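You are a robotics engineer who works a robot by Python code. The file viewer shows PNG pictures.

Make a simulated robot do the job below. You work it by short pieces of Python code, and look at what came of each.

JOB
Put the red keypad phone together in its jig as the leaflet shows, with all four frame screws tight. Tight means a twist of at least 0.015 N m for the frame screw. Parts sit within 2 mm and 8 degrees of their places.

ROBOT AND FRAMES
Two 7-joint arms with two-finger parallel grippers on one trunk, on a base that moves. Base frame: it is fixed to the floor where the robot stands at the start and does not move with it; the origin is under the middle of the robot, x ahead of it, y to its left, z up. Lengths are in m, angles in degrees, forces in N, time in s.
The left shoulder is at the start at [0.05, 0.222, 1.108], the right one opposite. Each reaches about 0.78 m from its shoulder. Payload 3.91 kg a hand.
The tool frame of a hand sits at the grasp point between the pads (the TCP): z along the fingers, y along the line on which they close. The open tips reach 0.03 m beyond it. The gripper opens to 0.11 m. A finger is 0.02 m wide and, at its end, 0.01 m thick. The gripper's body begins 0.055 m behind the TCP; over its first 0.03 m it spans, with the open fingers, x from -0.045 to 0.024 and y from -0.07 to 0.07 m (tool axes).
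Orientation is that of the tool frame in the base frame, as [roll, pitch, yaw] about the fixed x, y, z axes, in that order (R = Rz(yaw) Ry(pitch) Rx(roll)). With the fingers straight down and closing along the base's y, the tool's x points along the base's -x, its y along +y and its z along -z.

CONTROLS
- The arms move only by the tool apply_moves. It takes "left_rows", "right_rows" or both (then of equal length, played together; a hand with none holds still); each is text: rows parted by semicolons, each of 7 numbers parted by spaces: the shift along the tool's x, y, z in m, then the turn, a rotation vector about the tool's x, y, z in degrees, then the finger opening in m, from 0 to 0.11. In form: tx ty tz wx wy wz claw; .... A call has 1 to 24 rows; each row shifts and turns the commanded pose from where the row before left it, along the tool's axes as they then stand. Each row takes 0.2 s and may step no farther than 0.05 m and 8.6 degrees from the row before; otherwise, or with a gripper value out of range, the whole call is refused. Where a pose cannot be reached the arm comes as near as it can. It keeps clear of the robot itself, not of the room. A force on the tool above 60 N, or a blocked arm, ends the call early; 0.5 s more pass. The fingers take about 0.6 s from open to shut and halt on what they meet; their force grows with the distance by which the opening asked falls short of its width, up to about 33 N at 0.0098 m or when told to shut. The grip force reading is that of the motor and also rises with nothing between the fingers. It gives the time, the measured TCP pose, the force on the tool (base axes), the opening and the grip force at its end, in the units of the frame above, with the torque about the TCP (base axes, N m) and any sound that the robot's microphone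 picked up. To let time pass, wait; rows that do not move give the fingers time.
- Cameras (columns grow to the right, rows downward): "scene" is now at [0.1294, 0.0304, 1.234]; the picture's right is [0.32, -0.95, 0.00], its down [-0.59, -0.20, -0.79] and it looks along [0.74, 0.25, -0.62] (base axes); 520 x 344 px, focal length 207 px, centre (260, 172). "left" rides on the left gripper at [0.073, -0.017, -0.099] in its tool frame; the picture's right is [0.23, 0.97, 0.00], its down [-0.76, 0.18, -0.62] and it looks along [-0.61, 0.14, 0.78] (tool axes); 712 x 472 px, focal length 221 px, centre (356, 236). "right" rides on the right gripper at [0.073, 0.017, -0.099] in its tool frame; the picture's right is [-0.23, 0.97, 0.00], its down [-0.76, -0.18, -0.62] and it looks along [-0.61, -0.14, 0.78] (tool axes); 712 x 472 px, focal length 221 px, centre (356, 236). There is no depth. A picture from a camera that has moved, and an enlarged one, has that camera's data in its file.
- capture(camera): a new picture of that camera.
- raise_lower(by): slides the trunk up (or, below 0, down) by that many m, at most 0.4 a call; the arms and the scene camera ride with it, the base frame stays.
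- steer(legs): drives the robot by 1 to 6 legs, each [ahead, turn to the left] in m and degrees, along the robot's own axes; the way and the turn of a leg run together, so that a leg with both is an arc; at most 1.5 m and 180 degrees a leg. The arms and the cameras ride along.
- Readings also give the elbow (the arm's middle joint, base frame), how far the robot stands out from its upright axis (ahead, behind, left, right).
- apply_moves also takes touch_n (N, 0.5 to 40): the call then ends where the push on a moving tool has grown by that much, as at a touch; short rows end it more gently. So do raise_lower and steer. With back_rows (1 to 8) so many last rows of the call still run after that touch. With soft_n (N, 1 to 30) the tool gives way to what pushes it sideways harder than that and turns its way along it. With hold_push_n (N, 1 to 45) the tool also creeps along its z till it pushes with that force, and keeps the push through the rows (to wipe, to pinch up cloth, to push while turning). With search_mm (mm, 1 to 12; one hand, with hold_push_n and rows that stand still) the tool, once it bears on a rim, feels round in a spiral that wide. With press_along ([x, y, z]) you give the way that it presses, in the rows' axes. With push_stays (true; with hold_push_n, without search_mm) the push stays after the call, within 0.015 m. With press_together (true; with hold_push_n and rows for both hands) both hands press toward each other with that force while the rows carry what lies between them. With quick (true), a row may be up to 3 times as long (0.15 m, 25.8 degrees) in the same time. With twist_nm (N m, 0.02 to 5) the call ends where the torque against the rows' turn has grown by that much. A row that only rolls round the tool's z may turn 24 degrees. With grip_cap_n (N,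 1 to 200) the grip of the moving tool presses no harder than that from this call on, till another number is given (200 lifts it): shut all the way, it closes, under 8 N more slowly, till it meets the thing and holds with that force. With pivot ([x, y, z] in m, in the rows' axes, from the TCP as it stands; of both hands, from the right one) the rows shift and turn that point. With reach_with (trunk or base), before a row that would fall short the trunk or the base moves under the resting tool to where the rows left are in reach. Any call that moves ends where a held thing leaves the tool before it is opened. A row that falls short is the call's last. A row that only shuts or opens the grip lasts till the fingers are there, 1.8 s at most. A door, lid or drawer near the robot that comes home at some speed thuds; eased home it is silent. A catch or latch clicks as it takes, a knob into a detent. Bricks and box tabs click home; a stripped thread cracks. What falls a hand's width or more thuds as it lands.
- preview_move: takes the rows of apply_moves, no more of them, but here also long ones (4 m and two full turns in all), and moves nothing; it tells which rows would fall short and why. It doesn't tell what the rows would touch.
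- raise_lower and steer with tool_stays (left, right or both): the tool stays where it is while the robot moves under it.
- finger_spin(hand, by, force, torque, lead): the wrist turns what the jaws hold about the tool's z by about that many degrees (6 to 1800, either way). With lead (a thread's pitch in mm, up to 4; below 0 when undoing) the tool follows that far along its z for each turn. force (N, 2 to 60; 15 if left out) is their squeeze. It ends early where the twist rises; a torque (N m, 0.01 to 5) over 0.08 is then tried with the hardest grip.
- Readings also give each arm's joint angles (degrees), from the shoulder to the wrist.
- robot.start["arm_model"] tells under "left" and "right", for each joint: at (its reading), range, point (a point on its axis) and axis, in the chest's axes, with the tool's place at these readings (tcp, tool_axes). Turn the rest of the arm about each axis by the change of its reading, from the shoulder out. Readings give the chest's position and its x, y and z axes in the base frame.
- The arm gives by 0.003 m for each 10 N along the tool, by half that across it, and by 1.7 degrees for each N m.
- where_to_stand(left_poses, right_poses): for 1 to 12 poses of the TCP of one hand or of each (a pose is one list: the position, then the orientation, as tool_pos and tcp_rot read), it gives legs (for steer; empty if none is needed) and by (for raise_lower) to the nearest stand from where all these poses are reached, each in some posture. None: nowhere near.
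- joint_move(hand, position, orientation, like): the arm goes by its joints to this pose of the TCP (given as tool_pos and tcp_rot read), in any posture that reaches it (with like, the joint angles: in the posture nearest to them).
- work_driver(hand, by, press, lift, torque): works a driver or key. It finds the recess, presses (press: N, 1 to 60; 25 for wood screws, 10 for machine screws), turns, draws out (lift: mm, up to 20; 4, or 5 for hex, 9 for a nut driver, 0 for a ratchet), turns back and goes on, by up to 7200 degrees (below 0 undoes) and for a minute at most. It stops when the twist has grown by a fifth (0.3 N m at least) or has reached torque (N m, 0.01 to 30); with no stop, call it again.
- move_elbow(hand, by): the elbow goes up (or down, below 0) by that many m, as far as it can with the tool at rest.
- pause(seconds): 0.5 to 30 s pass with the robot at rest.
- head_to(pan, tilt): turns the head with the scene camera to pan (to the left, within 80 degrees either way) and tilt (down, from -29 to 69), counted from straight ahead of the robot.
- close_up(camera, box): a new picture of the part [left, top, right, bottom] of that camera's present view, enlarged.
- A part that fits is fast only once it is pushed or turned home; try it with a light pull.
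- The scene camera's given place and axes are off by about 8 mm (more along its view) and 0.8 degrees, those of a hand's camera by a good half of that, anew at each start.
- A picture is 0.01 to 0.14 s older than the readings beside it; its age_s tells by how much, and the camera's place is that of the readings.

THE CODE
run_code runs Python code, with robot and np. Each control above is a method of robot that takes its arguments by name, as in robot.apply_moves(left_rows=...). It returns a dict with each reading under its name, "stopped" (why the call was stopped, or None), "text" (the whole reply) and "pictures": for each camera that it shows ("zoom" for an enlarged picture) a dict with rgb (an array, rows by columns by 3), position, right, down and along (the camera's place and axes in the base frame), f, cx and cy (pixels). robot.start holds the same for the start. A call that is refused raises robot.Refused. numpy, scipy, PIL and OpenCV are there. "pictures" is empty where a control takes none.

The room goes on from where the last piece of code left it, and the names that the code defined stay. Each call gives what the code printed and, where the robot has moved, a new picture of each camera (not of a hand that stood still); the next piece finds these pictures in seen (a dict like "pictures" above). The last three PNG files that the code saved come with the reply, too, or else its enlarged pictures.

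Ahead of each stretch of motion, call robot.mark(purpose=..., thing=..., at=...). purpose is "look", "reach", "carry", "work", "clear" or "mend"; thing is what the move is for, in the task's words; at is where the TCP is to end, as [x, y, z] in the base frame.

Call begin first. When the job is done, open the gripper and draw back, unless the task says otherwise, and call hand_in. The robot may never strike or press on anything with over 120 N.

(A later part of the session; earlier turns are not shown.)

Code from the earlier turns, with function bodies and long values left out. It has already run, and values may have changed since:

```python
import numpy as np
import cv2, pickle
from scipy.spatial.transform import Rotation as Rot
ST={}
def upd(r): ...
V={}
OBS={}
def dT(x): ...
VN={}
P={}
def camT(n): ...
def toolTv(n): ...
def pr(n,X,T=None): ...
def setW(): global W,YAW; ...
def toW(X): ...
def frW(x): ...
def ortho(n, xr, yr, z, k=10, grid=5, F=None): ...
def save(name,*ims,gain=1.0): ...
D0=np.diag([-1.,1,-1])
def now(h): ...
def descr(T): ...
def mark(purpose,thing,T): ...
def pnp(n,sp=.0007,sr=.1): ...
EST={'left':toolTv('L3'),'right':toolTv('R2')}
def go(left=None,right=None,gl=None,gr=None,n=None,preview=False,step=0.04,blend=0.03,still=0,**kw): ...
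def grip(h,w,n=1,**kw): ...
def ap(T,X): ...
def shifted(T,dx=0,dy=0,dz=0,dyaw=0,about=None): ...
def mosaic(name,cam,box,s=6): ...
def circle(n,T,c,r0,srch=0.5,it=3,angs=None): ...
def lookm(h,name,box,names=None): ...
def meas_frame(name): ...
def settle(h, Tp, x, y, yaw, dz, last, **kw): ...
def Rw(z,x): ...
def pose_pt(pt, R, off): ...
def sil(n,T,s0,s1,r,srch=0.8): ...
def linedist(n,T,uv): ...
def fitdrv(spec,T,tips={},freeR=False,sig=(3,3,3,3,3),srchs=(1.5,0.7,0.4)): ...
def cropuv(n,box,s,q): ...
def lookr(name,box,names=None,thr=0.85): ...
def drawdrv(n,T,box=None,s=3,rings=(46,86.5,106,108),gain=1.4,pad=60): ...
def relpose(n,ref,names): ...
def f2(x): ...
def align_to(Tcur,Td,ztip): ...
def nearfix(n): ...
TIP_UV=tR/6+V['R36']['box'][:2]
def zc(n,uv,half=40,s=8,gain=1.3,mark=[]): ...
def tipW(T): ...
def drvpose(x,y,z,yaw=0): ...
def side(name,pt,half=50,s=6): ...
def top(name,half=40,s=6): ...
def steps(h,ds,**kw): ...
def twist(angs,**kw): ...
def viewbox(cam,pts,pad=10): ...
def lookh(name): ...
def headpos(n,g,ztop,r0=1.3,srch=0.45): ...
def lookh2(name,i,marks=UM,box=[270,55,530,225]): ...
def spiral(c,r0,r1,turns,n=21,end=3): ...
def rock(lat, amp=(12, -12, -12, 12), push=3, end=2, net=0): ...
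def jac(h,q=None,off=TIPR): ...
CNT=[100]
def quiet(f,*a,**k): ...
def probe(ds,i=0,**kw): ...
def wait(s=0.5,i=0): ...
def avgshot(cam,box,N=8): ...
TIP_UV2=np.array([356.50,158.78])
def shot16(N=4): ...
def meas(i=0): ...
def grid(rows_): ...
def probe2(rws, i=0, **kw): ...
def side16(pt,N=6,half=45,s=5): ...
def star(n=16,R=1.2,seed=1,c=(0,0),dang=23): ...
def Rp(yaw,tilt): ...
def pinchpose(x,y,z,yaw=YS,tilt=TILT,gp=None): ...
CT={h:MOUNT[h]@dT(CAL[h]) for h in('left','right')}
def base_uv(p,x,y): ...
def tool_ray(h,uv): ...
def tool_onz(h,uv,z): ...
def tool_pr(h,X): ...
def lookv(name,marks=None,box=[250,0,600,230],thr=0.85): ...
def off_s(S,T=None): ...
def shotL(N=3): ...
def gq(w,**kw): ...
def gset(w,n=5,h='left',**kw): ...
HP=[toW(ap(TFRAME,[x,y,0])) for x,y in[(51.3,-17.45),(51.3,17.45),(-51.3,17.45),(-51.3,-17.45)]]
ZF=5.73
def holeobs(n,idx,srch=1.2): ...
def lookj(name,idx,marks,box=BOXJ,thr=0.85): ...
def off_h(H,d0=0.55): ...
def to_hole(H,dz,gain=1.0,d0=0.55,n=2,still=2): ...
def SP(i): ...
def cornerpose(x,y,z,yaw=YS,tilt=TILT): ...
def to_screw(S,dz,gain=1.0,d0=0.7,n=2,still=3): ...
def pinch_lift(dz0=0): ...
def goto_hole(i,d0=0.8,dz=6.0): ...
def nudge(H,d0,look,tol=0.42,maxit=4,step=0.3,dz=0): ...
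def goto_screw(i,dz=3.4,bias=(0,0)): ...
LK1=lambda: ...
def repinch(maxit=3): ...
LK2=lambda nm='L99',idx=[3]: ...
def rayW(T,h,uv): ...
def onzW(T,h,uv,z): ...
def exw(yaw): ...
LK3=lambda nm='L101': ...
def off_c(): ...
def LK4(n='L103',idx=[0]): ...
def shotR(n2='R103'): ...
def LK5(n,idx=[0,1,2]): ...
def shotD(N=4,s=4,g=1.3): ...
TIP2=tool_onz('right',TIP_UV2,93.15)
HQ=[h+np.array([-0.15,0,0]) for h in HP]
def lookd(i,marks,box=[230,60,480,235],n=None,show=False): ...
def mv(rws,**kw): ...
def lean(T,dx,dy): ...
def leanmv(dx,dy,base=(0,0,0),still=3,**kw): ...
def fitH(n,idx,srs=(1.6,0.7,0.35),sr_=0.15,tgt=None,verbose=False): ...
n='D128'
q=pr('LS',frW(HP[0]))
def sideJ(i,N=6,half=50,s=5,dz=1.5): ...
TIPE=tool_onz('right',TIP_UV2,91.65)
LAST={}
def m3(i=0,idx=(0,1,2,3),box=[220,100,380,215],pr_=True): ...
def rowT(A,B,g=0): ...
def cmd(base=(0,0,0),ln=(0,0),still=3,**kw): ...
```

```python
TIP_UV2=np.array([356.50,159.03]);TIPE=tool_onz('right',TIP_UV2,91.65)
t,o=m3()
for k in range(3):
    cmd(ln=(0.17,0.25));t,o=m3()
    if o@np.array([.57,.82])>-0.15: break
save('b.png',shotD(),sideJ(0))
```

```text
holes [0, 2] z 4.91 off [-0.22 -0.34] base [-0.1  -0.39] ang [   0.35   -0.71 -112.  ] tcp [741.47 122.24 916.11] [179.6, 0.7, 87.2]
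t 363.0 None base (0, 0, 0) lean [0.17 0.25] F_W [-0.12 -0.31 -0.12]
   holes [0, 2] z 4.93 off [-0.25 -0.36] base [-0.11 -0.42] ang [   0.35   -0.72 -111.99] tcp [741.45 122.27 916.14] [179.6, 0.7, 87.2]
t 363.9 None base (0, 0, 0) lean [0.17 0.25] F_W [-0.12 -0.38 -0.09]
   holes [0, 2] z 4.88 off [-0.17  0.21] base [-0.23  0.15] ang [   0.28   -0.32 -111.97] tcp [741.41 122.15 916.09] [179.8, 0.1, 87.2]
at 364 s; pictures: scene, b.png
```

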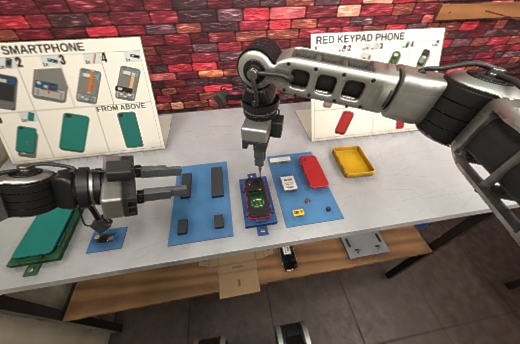

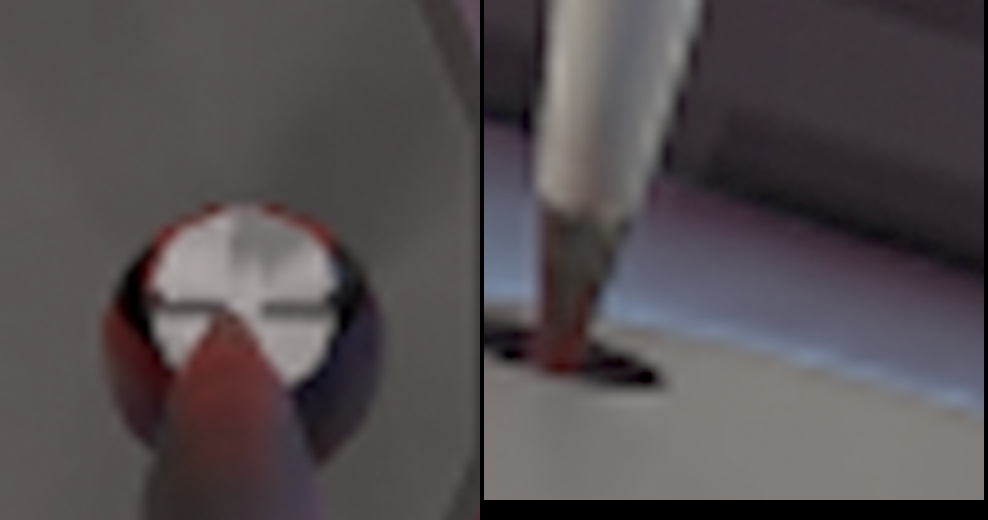

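```python
def rawD(N=4):
    bx=[int(TIP_UV[0])-12,int(TIP_UV[1])-8,int(TIP_UV[0])+12,int(TIP_UV[1])+8]
    im,p=avgshot('right',bx,N);return cv2.resize(im[170:300,308:428],None,fx=4,fy=4,interpolation=cv2.INTER_CUBIC).clip(0,255)
def cross(im):
    # dark line of the slot that runs across the picture, and the head's two sides
    g=im.min(2);g=cv2.GaussianBlur(g.astype(np.float32),(0,0),1.5)
    best=None
    for x0 in range(130,350,2):
        a=np.r_[np.arange(x0-78,x0-50),np.arange(x0+50,x0+78)]
        pf=g[:,a].mean(1);sc=np.minimum(np.roll(pf,14),np.roll(pf,-14))-pf;y=int(np.argmax(sc[120:450]))+120
        if best is None or sc[y]>best[0]: best=(sc[y],x0,y,sc)
    _,x0,y,sc=best;y=y+0.5*(sc[y-1]-sc[y+1])/(sc[y-1]-2*sc[y]+sc[y+1]);yi=int(round(y))
    pf=g[yi-26:yi-14].mean(0)*0.5+g[yi+12:yi+20].mean(0)*0.5;d=np.gradient(pf)
    l=x0-115+np.argmax(d[x0-115:x0-70]);r_=x0+70+np.argmin(d[x0+70:x0+115])
    return (l+r_)/2,y,(r_-l)/74
def offpic(h):
    im=rawD();x,y,w=cross(im);left=(x-229)/74;L=(0.36*h-(325-(y-7))/74)/0.93
    print('   pic: left %.2f L %.2f (x %.1f y %.1f w %.2f)'%(left,L,x,y,w));return left,L,im
offpic(0.9)
cmd(base=(1.0,0,0),ln=tuple(W[:2,:2].T@np.array([-0.78,0])));t,o=m3();le,L,im=offpic(0.9)
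save('b.png',im.astype(np.uint8),sideJ(0))
```

```text
pic: left 0.20 L 0.01 (x 243.5 y 308.9 w 2.42)
t 364.8 None base (1.0, 0, 0) lean [-0.74  0.26] F_W [ 0.03 -0.19 -0.34]
   holes [0, 1, 2] z 4.85 off [ 0.81 -0.57] base [ 0.95 -0.27] ang [  -0.21   -0.33 -111.93] tcp [743.46 121.77 916.06] [-179.7, 0.4, 87.2]
   pic: left -1.12 L -0.05 (x 146.0 y 304.8 w 2.38)
at 365 s; pictures: scene, b.png
```

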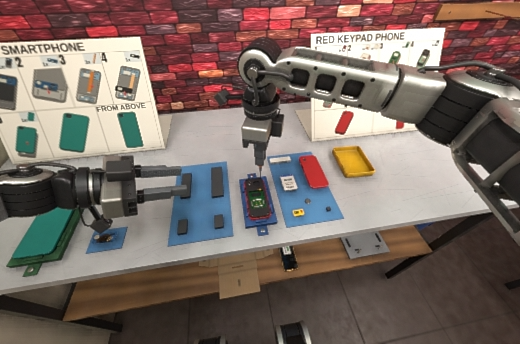

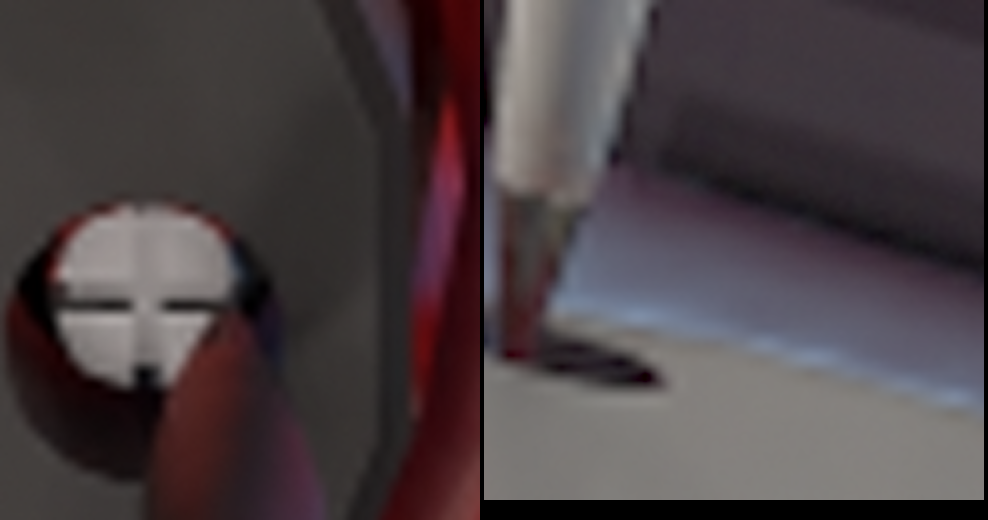

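```python
for k in range(3):
    cmd(base=(-0.45,0.05,0));t,o=m3();le,L,im=offpic(0.9)
    if le>-0.6: break
save('b.png',im.astype(np.uint8),sideJ(0))
```

```text
t 365.7 None base (-0.45, 0.05, 0) lean [0 0] F_W [ 0.16  0.15 -0.02]
   holes [0, 1, 2] z 4.99 off [ 0.95 -0.52] base [ 1.06 -0.18] ang [  -0.2    -0.36 -111.91] tcp [743.51 121.87 916.19] [-179.7, 0.4, 87.2]
   pic: left -1.12 L -0.04 (x 146.0 y 304.9 w 2.38)
t 366.6 None base (-0.45, 0.05, 0) lean [0 0] F_W [-0.17 -0.07 -0.05]
   holes [0, 1, 2] z 4.91 off [0.04 0.57] base [-0.15  0.55] ang [  -0.2    -0.35 -111.93] tcp [742.35 122.65 916.11] [-179.7, 0.4, 87.2]
   pic: left 0.22 L 0.48 (x 245.5 y 340.9 w 2.47)
at 367 s; pictures: scene, b.png
```

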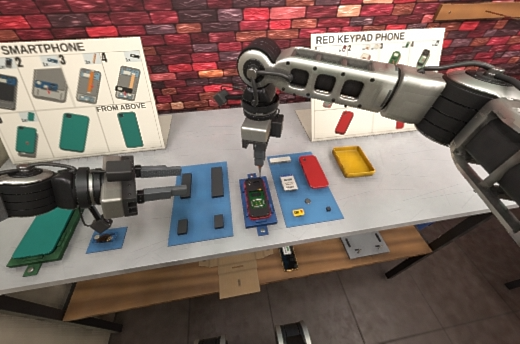

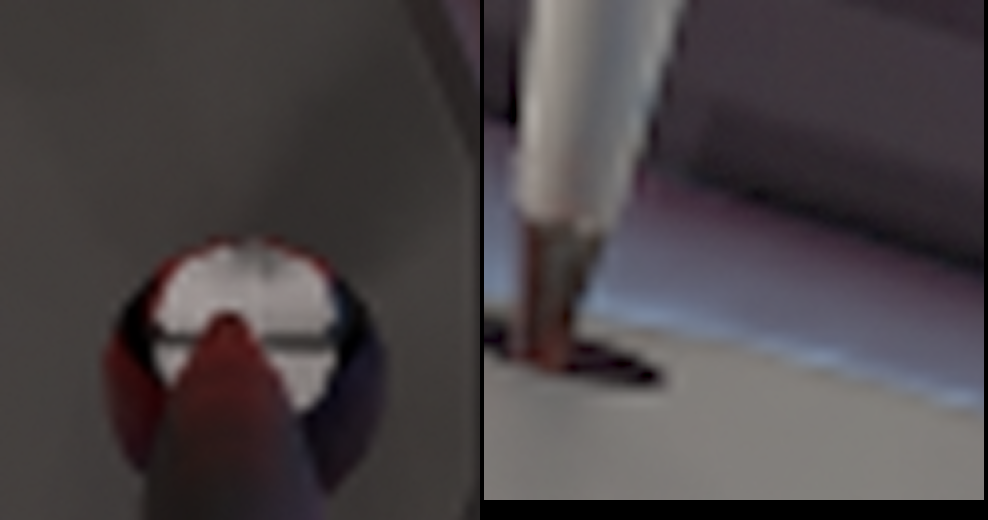

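```python
def picaxes():
    cam=toW(ap(EST['right'],CT['right'][:3,3]*1e3));t=toW(ap(EST['right'],TIPE));u=(cam-t)[:2];u/=np.linalg.norm(u);return np.array([-u[1],u[0]]),u
ZHEAD=4.0
def state(i=0,**kw):
    t,o=m3(i,pr_=False,**kw);le,L,im=quiet(offpic,t[2]-ZHEAD);l,u=picaxes();op=le*l+L*u
    if np.linalg.norm(op-o)>0.5: op=o;le,L=o@l,o@u
    return t,op,le,L,im
def tiltvec():
    z=W[:3,:3].T@EST['right'][:3,2];return z[:2]*92   # tip offset from the plumb line under the TCP
HIST=[]
def aim(i=0,tol=0.1,maxit=14,**kw):
    t,o,le,L,im=state(i,**kw)
    for k in range(maxit):
        if abs(le)<tol and abs(L)<tol*1.2: break
        tv=tiltvec()
        if np.linalg.norm(o)<0.75 and np.linalg.norm(tv-o)<2.2:
            ln=-o*max(1,0.35/np.linalg.norm(o));b=(0,0,0)
        else:
            ln=np.clip(-tv*0.3,-0.5,0.5)*(np.linalg.norm(tv)>1.2);b=(*(W[:2,:2]@(-(o+ln)*0.75)),0)
        b=np.array(b,float)
        if t[2]<ZHEAD+0.35: b[2]=0.6
        quiet(cmd,base=b,ln=tuple(ln));o0=o;t,o,le,L,im=state(i,**kw)
        HIST.append((b,ln,o-o0));print('t',ST['t'],'b',np.round(b,2),'ln',np.round(ln,2),'-> z %.2f left %.2f L %.2f'%(t[2],le,L),'tilt',np.round(tiltvec(),1))
    return t,o,le,L,im
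t,o,le,L,im=aim()
save('b.png',im.astype(np.uint8),sideJ(0))
```

```text
t 367.5 b [0. 0. 0.] ln [-0.07 -0.51] -> z 4.77 left -0.26 L -0.56 tilt [-0.5 -0.4]
t 368.4 b [0. 0. 0.] ln [0.1  0.61] -> z 4.59 left 0.25 L 0.46 tilt [-0.6 -0.6]
t 369.3 b [0. 0. 0.] ln [-0.05 -0.52] -> z 4.75 left 0.18 L 0.44 tilt [-0.5 -0.6]
t 370.2 b [0. 0. 0.] ln [-0.1  -0.46] -> z 4.73 left -0.15 L -0.10 tilt [-0.6 -1.2]
t 371.1 b [0. 0. 0.] ln [-0.13  0.32] -> z 5.67 left -0.07 L -0.09 tilt [-0.7 -1.1]
at 371 s; pictures: scene, b.png
```

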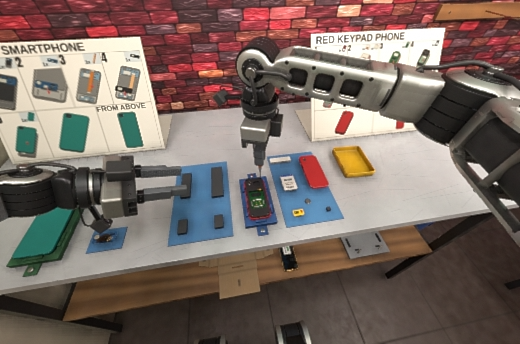

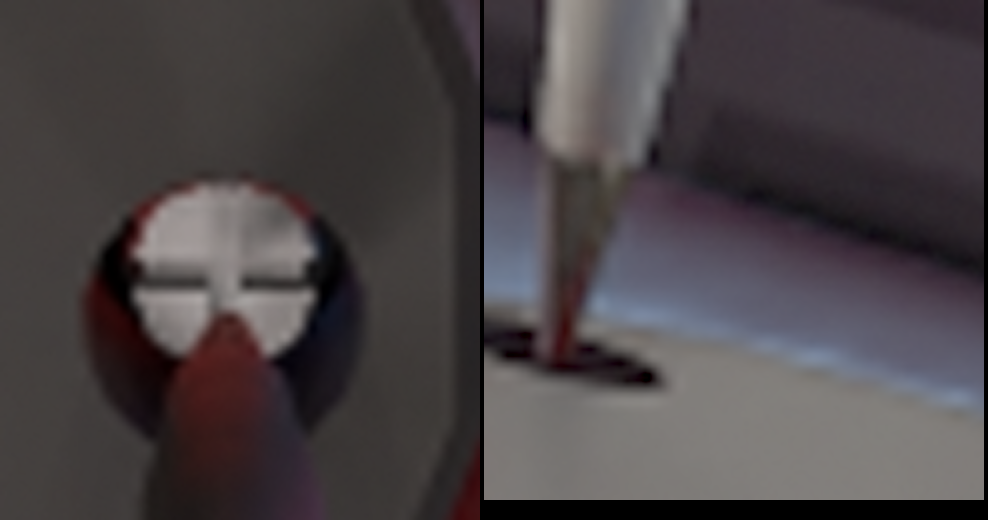

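```python
def trunk(mm,**kw):
    r=upd(robot.raise_lower(by=mm*1e-3,**kw));EST['right']=shifted(EST['right'],0,0,mm);EST['left']=shifted(EST['left'],0,0,mm)
    print('t',r['t'],'trunk',mm,r['stopped'],'F',r['right_wrist_force'],'chest',r['chest position'][2]);return r
trunk(-1.5);t,o,le,L,im=state();print(np.round([t[2],le,L],2));a=im;sa=sideJ(0)
save('b.png',a.astype(np.uint8),sa)
```

```text
t 371.9 trunk -1.5 None F [-0.7, 0.1, 0.1] chest 1.1116
[ 3.8  -0.11 -0.28]
at 372 s; pictures: scene, b.png
```

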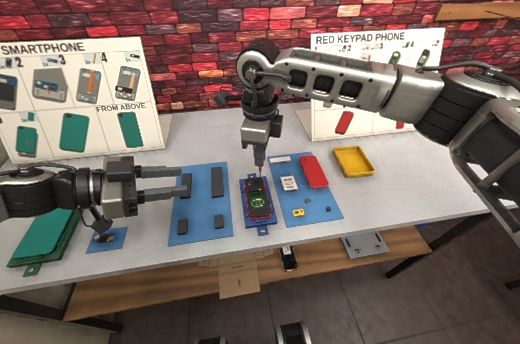

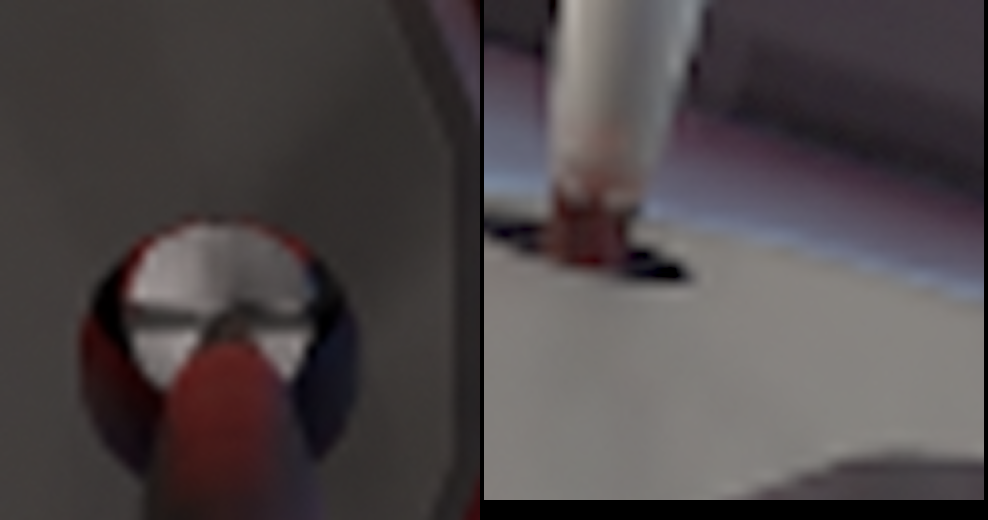

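```python
trunk(-1.0);r=upd(robot.pause(seconds=0.5));print(r['right_mean force']);t,o,le,L,im=state();print(np.round([t[2],le,L],2))
save('b.png',im.astype(np.uint8),sideJ(0,6,60))
```

```text
t 372.5 trunk -1.0 None F [-0.1, -0.4, 0.0] chest 1.1116
[-0.18, 0.12, 1.67]
[ 3.48 -0.23 -0.53]
at 373 s; pictures: scene, b.png
```

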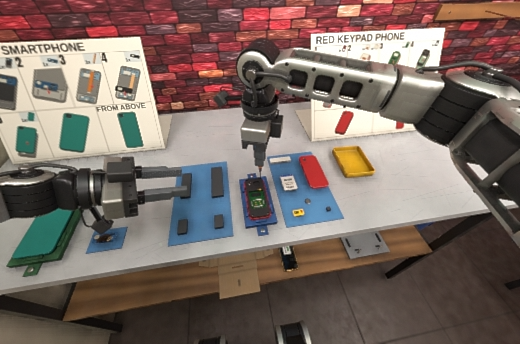

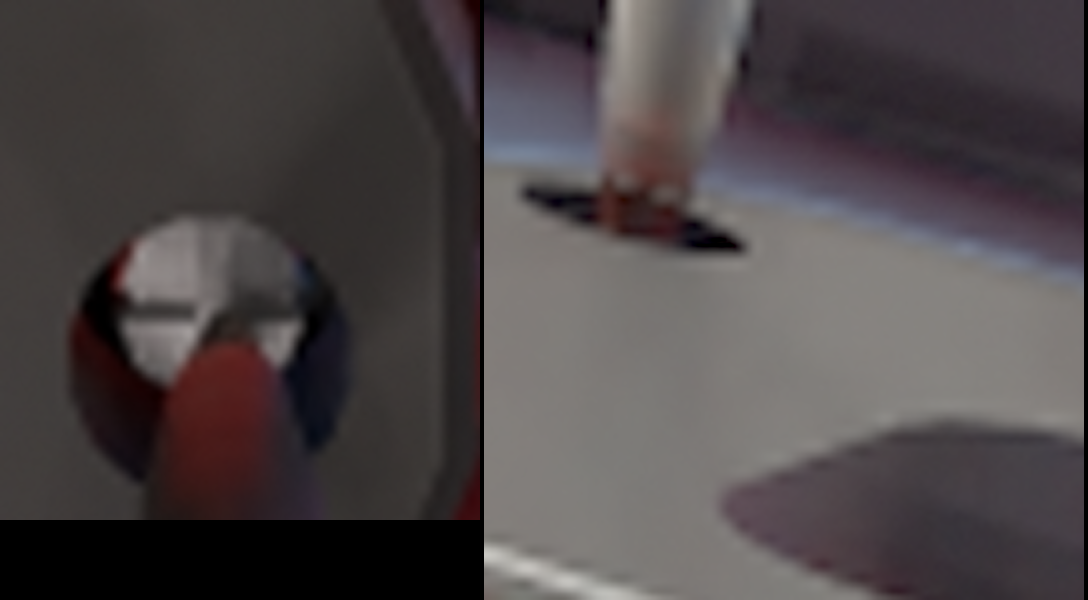

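```python
mark('work','frame screw',EST['right'])
trunk(-1.0)
def turn(angs,dz=0,still=3,**kw):
    rws=['0 0 %.6f 0 0 %.2f 0'%(dz*1e-3/len(angs),a) for a in angs]+['0 0 0 0 0 0 0']*still
    r=upd(robot.apply_moves(right_rows='; '.join(rws),**kw))
    EST['right']=EST['right']@dT([0,0,dz*1e-3,0,0,np.radians(sum(angs))]) if not r['stopped'] else now('right')
    F=np.array(r.get('right_mean force') or r['right_wrist_force'])@W[:3,:3]
    print('t',r['t'],r['stopped'],'turn',sum(angs),'F_W',np.round(F,2),'Tq',r['right_torque'],'q7',r['right_joint angles'][6],[l for l in r['text'].split('\n') if l.startswith('heard')]);return r
a=shotD(4,4,1.0)
turn([10,10,10])
t,o=m3()
save('b.png',a,shotD(4,4,1.0),sideJ(0,6,60,4,dz=3))
```

```text
t 373.8 trunk -1.0 None F [0.5, 0.3, 1.8] chest 1.1063
t 375.1 None turn 30 F_W [-0.27  0.1   2.8 ] Tq [-0.02, -0.03, 0.0] q7 25.8 []
   holes [0, 1] z 3.76 off [-0.46 -0.17] base [-0.38 -0.32] ang [   0.1    -0.87 -142.33] tcp [742.07 122.41 914.97] [179.9, 0.8, 56.9]
at 375 s; pictures: scene, right, b.png
```

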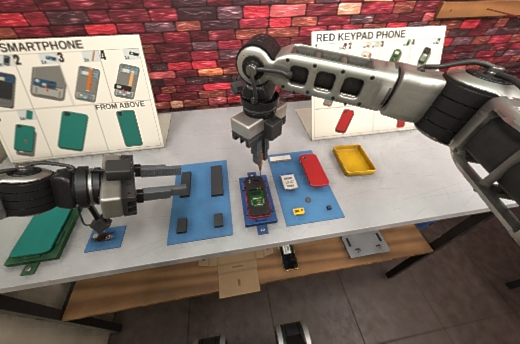

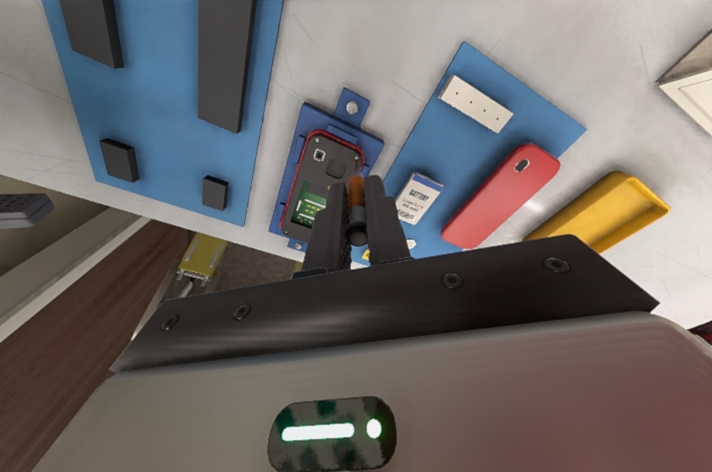

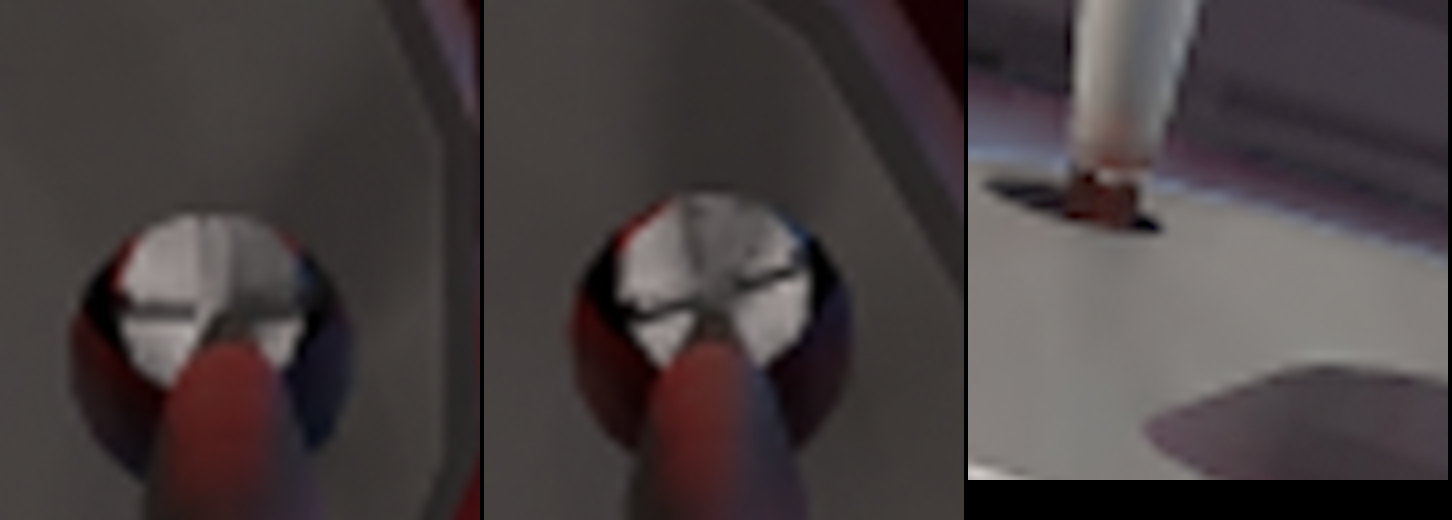

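```python
a=shotD(4,4,1.0)
turn([10,10]);b=shotD(4,4,1.0)
turn([10,10]);c=shotD(4,4,1.0)
t,o=m3()
save('b.png',a,b,c)
```

```text
t 376.2 None turn 20 F_W [-0.19  0.6   3.01] Tq [-0.01, 0.0, 0.01] q7 45.9 []
t 377.3 None turn 20 F_W [0.46 0.14 3.55] Tq [-0.01, 0.01, -0.01] q7 65.8 []
   holes [0, 1] z 3.78 off [-0.37 -0.19] base [-0.28 -0.3 ] ang [  0.69  -0.32 177.87] tcp [741.46 122.56 914.99] [179.5, 0.4, 17.1]
at 377 s; pictures: scene, right, b.png
```

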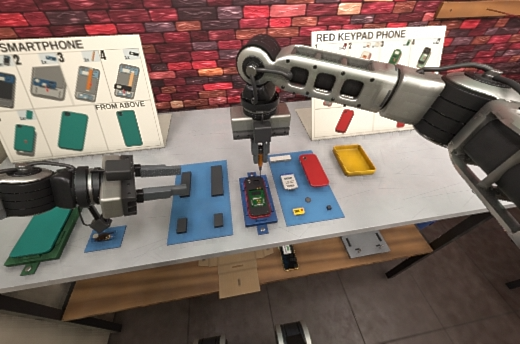

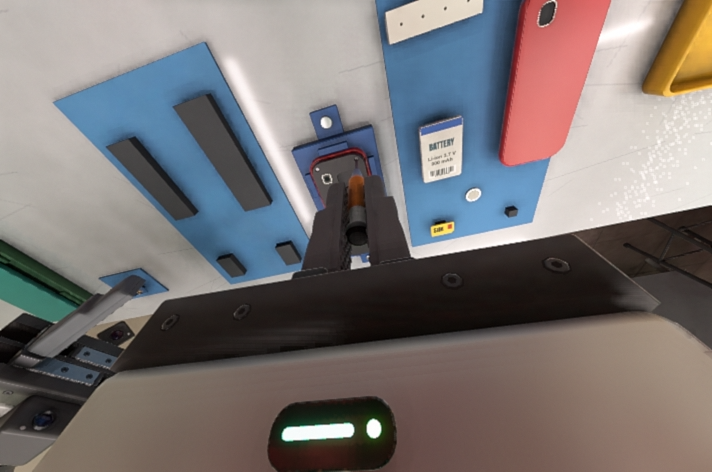

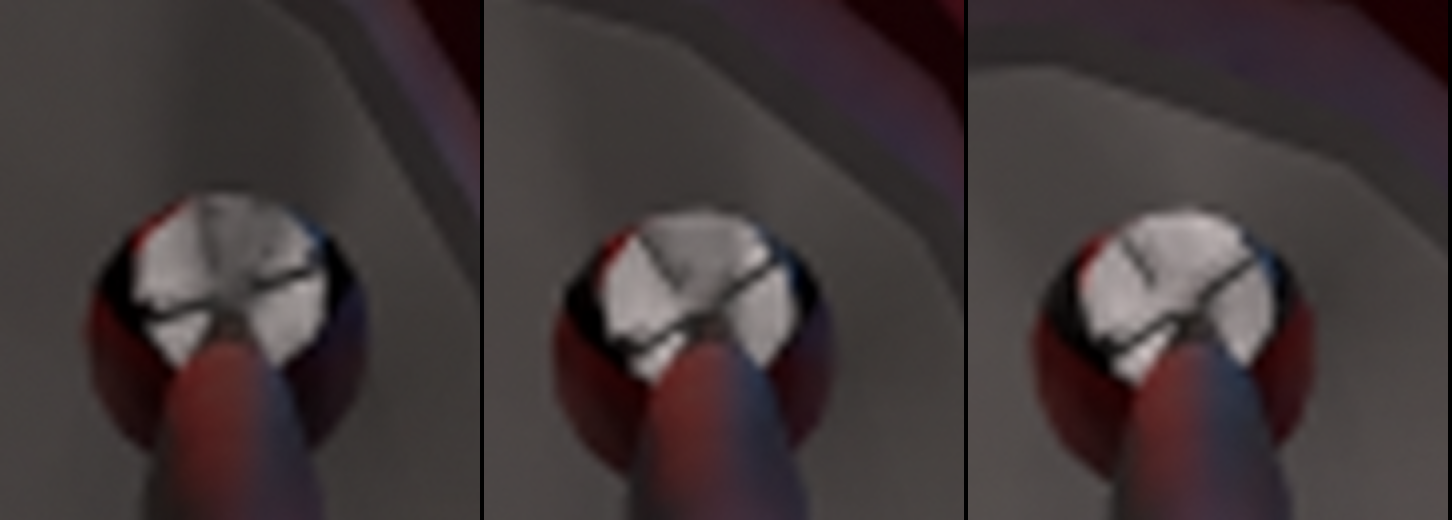

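```python
turn([10,10]);a=shotD(4,4,1.0)
turn([10,10]);b=shotD(4,4,1.0)
turn([10,10]);c=shotD(4,4,1.0)
save('b.png',a,b,c)
```

```text
t 378.5 None turn 20 F_W [-0.07  0.52  2.75] Tq [0.02, 0.01, 0.01] q7 85.8 []
t 379.6 None turn 20 F_W [-1.42 -0.07  4.81] Tq [-0.06, 0.09, 0.0] q7 105.4 []
t 380.7 None turn 20 F_W [-1.22  0.6   5.19] Tq [-0.02, 0.12, 0.04] q7 125.1 []
at 381 s; pictures: scene, right, b.png
```

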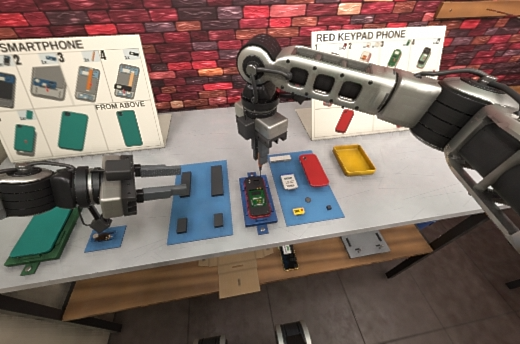

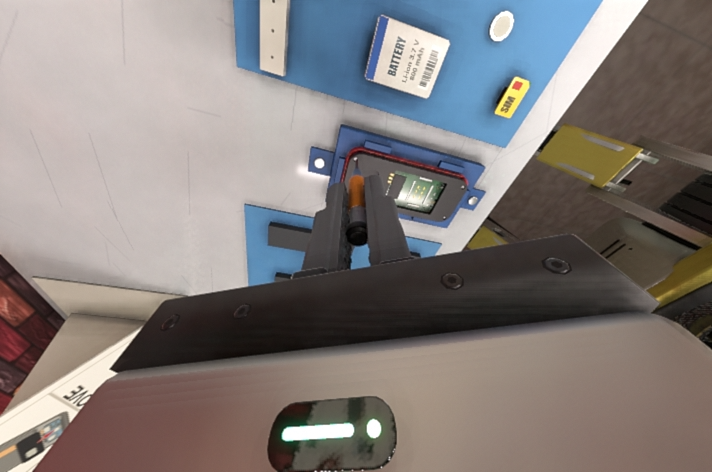

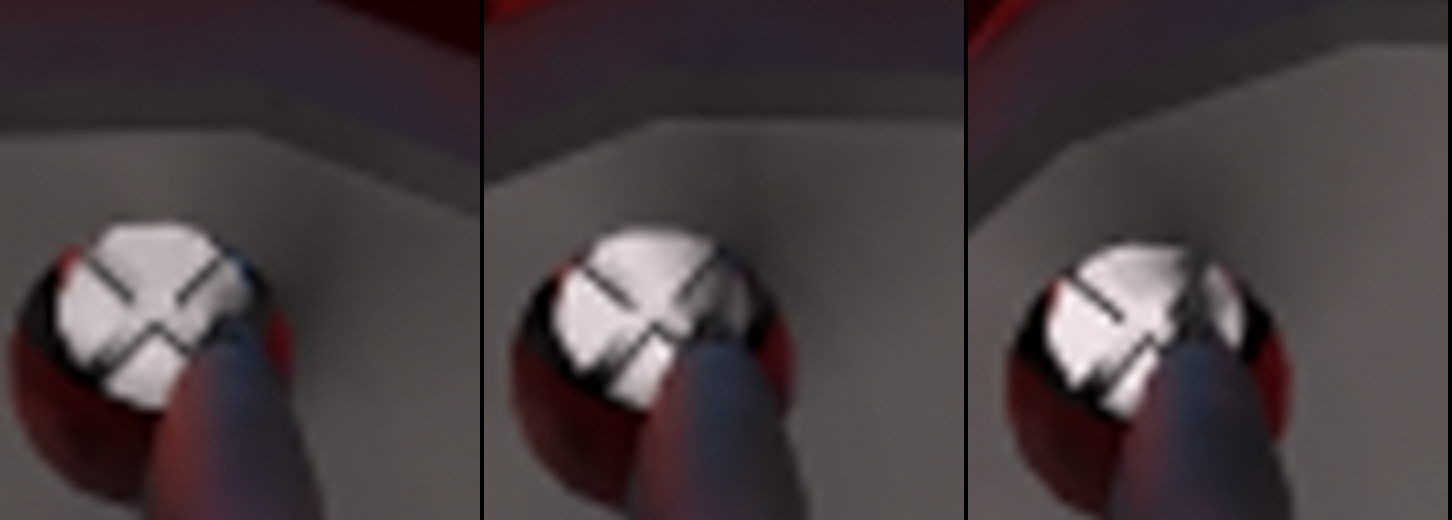

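```python
t,o=m3(box=[330,100,490,235])
save('b.png',sideJ(0,8,60,4,dz=3),sideJ(0,8,110,3,dz=6))
```

```text
holes [0, 2, 3] z 3.63 off [-0.6  -0.31] base [-0.47 -0.49] ang [  1.14   0.06 117.99] tcp [742.29 123.03 914.82] [179.0, 0.0, -43.0]
at 381 s; pictures: b.png
```

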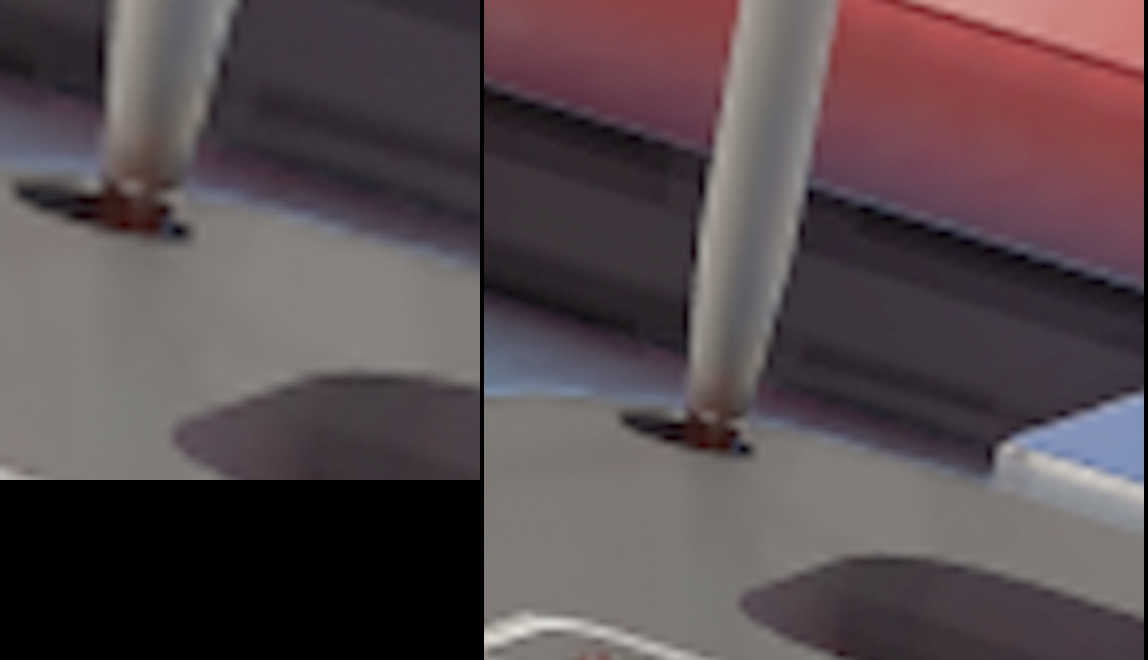

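```python
def holebox(T=None):
    T=EST['right'] if T is None else T;Ti=np.linalg.inv(T)
    uv=np.array([tool_pr('right',(Ti[:3,:3]@frW(h)+Ti[:3,3])*1e3) for h in HP])
    ok=[i for i in range(4) if uv[i,1]<262-(uv[i,0]-300)*0.13 and not(uv[i,1]>176 and 325-(uv[i,1]-180)*0.3<uv[i,0]<392+(uv[i,1]-180)*0.27)]
    u=uv[ok];return [int(u[:,0].min()-9),int(u[:,1].min()-9),int(u[:,0].max()+10),int(u[:,1].max()+10)],ok
def m3(i=0,idx=None,box=None,pr_=True):
    b,ok=holebox();box=box or b;idx=idx or ok
    CNT[0]+=1;n='D%d'%CNT[0]
    mosaic(n,'right',box);VN[n]=np.zeros(6)
    D=np.linalg.inv(toolTv(n))@EST['right'];VN[n][:3]=D[:3,3]
    g=fitH(n,idx,srs=(1.8,0.9,0.4,0.3),tgt=i)
    if len(g)>=1: EST['right']=toolTv(n)
    t=toW(ap(EST['right'],TIPE));c=HQ[i][:2]+np.array(g.get(i,[0,0]));o=t[:2]-c
    if pr_: print('   holes',list(g),'of',idx,'z %.2f'%t[2],'off',np.round(o,2),'ang',descr(EST['right'])[1])
    for k in [k for k in V if k[0] in'DM' and k[1:].isdigit() and k!=n][:-3]: V.pop(k)
    LAST['n']=n;return t,o
def upright(T,yaw=None):
    # same tip, tool plumb
    t=toW(ap(T,TIPE));yaw=descr(T)[1][2] if yaw is None else yaw
    return pose_pt(t,Rot.from_euler('z',yaw,degrees=True).as_matrix()@D0,TIPE)
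def windback(ang,lift=4.0,shift=(0,0)):
    A=EST['right'];B=shifted(upright(A),shift[0],shift[1],lift)
    n=int(np.ceil(ang/24));rws=[rowT(A,shifted(A,0,0,lift*0.6)),rowT(shifted(A,0,0,lift*0.6),B)]+['0 0 0 0 0 %.2f 0'%(-ang/n)]*n+['0 0 0 0 0 0 0']*2
    r=upd(robot.apply_moves(right_rows='; '.join(rws)));EST['right']=B@dT([0,0,0,0,0,-np.radians(ang)])
    print('t',r['t'],r['stopped'],'back',ang,'q7',r['right_joint angles'][6],r['right_wrist_force']);return r
mark('work','frame screw',EST['right'])
windback(285,4.0,shift=(0.5,0.3))
t,o=m3()
save('b.png',shotD(4,4,1.0))
```

```text
t 384.2 None back 285 q7 -158.3 [-0.4, 0.0, 0.0]
   holes [0, 2, 3] of [0, 2, 3] z 6.24 off [-0.25 -0.64] ang [-0.16 -0.33 42.77]
at 384 s; pictures: scene, right, b.png
```

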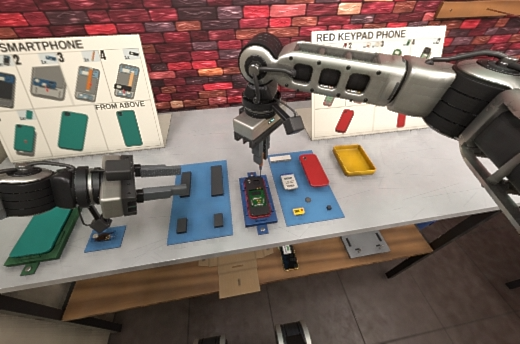

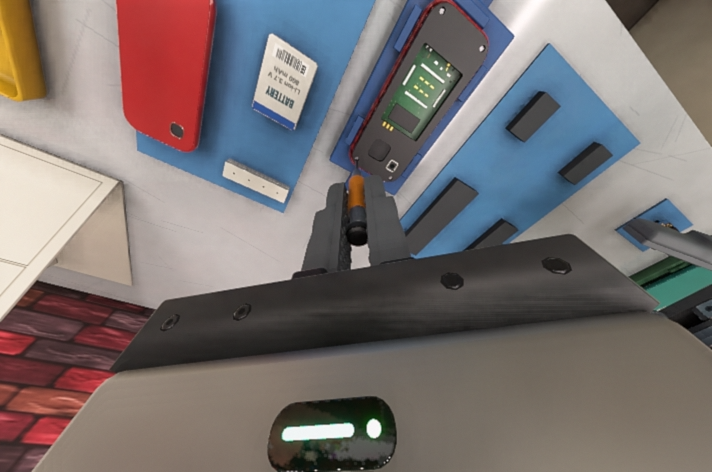

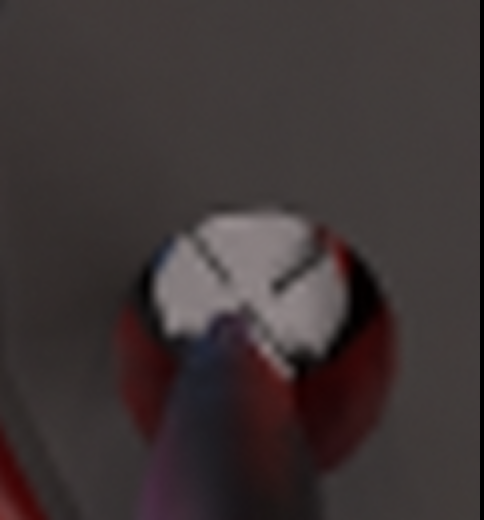

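```python
ZHEAD=3.55
def headfit(i=0,zh=None):
    n=LAST['n'];zh=ZHEAD if zh is None else zh;cam=toW(camT(n)[:3,3]);az=np.degrees(np.arctan2(cam[1]-HQ[i][1],cam[0]-HQ[i][0]))
    a=np.arange(55,146,3);c,ra,e=circle(n,W,(HQ[i][0],HQ[i][1],zh),1.33,0.3,4,az+np.r_[a,-a])
    b,rb,eb=circle(n,W,HQ[i],1.82,0.3,3,az+np.arange(-115,116,4))
    u=np.array([np.cos(np.radians(az)),np.sin(np.radians(az))]);l=np.array([-u[1],u[0]]);d=c[:2]-b[:2]
    return c,d@l,zh-(d@u)/0.39,ra,e
def state(i=0):
    t,o=m3(i,pr_=False);l,u=picaxes();return t,o,o@l,o@u,None
print(headfit())
t,o,le,L,_=aim(tol=0.22,maxit=6)
print(headfit())
save('b.png',shotD(4,4,1.0))
```

```text
(array([ 51.3611, -17.4402,   3.55  ]), np.float64(0.04392693573116538), np.float64(3.701329044729845), np.float64(1.2967192075076759), np.float64(0.015375166064364176))
t 385.1 b [0. 0. 0.] ln [0.23 0.65] -> z 6.20 left -0.20 L -0.03 tilt [0.6 1. ]
(array([ 51.3446, -17.4526,   3.55  ]), np.float64(0.05855683070643615), np.float64(3.6789857336118312), np.float64(1.3015630116510142), np.float64(0.00633742770835477))
at 385 s; pictures: scene, b.png
```

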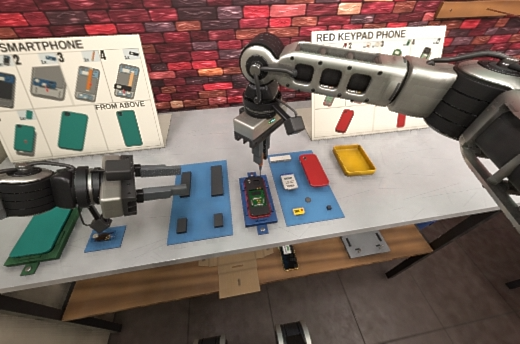

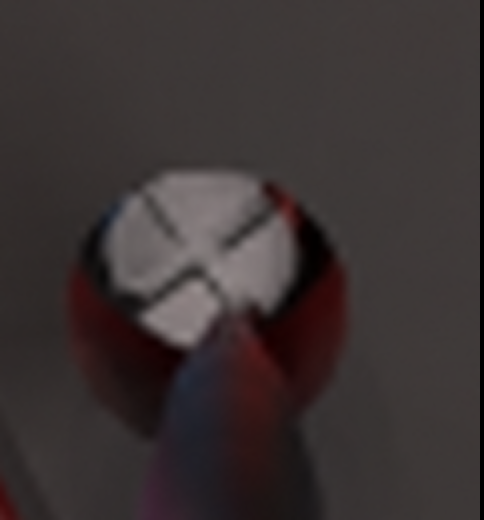

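```python
import inspect
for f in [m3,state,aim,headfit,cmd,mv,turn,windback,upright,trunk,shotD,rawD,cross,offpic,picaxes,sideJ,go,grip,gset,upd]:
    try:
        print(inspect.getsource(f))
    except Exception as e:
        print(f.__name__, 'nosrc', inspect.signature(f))
```

```text
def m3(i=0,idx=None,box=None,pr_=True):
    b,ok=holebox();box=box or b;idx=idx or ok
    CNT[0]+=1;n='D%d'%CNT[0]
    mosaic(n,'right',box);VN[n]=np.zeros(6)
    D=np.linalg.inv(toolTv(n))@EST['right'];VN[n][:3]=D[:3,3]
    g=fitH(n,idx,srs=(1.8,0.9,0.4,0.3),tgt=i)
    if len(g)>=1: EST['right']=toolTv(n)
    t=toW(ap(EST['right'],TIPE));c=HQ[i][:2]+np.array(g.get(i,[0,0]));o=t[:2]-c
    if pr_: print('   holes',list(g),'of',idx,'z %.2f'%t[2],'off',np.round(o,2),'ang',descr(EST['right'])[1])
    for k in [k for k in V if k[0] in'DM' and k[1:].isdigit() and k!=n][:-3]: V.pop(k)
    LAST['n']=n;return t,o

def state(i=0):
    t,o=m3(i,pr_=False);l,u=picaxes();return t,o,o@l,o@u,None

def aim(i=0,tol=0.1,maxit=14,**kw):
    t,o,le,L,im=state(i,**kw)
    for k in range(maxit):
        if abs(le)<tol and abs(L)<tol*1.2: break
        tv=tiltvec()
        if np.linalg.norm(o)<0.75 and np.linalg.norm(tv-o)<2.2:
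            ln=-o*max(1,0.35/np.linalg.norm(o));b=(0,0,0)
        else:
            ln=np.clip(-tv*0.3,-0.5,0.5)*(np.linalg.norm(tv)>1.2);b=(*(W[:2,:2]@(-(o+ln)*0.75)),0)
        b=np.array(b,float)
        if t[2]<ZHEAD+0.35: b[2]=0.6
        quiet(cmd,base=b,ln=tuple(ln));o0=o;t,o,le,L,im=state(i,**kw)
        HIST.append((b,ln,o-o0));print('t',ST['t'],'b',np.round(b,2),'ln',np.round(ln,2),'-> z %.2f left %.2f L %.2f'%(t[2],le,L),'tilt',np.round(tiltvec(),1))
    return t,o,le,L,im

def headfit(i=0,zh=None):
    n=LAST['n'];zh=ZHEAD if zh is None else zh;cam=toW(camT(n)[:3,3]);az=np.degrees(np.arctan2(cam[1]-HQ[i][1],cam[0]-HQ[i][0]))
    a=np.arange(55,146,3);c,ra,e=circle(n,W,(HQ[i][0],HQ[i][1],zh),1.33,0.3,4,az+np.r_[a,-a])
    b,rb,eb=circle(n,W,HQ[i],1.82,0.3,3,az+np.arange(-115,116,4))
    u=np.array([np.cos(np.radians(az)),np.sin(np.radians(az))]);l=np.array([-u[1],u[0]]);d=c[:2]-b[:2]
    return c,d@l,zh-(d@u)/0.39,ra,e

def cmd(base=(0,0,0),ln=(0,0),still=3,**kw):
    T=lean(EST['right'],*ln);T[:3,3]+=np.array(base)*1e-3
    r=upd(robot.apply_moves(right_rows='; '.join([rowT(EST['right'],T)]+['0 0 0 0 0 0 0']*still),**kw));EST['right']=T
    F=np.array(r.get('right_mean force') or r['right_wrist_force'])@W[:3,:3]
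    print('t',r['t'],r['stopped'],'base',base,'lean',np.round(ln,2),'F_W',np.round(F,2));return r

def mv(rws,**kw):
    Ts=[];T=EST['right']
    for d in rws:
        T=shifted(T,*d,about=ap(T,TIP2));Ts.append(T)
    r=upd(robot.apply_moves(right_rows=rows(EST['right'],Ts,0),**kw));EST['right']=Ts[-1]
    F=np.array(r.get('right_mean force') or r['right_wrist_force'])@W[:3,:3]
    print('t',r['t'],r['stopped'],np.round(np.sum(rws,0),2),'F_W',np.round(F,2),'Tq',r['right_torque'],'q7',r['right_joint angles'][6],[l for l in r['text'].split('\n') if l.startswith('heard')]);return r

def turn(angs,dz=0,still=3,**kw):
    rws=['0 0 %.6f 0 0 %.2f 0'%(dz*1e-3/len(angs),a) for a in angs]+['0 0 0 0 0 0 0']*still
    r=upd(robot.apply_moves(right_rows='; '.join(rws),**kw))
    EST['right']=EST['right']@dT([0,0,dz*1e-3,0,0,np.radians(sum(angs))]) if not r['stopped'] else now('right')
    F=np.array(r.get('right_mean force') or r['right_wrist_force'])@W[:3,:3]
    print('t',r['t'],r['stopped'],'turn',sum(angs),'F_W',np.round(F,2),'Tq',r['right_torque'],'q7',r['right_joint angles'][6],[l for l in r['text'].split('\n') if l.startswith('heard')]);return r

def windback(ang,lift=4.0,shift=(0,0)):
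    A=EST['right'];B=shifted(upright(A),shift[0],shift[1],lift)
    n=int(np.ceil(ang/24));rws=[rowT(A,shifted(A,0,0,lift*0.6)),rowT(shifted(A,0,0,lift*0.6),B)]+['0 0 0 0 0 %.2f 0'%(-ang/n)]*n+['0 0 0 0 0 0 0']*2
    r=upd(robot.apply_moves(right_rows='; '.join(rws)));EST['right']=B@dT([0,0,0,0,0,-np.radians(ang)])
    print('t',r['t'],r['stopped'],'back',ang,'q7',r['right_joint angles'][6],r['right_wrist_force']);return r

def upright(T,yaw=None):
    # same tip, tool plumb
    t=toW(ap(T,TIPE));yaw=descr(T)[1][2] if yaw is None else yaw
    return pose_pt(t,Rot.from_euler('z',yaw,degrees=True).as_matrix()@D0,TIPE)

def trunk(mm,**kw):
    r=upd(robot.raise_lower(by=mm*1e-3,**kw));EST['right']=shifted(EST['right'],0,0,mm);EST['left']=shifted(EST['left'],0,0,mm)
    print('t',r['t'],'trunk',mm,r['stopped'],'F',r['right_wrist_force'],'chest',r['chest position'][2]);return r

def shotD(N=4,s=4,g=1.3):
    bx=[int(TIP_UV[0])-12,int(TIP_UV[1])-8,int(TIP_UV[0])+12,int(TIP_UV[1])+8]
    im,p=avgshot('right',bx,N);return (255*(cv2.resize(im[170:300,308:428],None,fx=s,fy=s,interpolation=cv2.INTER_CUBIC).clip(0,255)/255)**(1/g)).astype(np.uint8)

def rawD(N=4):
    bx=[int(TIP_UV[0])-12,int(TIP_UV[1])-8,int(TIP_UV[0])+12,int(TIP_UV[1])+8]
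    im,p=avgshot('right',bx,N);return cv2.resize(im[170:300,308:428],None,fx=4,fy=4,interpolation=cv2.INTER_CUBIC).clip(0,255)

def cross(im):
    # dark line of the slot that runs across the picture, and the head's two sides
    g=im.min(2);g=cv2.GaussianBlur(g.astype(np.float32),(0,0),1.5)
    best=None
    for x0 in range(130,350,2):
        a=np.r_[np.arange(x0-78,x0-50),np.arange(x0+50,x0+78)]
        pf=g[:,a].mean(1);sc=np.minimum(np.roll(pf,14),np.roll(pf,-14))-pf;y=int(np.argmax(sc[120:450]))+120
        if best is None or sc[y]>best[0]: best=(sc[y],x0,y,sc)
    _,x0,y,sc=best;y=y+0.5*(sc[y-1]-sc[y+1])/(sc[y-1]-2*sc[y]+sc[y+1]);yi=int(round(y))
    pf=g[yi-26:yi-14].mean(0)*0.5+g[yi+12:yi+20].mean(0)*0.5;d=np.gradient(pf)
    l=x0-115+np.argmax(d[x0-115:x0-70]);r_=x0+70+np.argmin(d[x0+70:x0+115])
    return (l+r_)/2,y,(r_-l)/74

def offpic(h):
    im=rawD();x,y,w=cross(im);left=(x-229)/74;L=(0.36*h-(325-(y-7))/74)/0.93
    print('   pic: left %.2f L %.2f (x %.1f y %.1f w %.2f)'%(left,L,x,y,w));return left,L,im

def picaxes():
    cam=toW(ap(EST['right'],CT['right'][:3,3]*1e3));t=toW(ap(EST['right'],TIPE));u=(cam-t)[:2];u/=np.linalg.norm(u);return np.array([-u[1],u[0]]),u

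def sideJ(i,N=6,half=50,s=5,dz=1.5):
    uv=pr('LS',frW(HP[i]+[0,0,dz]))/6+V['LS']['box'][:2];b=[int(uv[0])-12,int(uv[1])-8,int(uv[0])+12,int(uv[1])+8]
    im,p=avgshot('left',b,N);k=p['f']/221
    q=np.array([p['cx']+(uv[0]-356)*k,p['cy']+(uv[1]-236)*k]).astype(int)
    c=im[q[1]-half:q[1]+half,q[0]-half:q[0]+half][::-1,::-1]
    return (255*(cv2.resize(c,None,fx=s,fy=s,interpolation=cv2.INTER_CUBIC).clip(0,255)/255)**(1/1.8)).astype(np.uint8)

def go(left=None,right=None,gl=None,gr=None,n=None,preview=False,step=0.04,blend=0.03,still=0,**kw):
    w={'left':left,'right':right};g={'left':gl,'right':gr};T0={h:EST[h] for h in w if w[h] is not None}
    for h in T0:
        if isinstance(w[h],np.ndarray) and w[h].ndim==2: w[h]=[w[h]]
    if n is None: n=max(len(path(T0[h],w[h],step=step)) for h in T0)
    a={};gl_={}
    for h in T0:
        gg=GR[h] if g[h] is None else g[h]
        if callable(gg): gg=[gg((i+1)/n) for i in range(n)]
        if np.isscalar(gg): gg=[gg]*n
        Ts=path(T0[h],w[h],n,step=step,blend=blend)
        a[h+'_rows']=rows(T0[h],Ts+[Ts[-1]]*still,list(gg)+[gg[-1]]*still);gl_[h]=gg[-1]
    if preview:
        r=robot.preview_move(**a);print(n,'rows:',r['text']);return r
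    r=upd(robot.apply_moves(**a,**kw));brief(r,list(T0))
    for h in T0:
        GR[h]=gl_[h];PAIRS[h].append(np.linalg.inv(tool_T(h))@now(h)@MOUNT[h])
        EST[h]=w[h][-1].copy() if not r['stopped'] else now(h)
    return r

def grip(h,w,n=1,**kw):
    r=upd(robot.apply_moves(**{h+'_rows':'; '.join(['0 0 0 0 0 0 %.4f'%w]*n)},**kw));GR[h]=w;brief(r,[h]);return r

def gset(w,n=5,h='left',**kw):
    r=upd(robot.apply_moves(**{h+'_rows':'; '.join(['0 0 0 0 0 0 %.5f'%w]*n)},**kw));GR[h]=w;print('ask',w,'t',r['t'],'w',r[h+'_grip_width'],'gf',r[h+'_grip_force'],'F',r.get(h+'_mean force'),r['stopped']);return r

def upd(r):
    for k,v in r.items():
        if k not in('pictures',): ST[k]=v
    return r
at 385 s; pictures: none, as the robot has not moved
```

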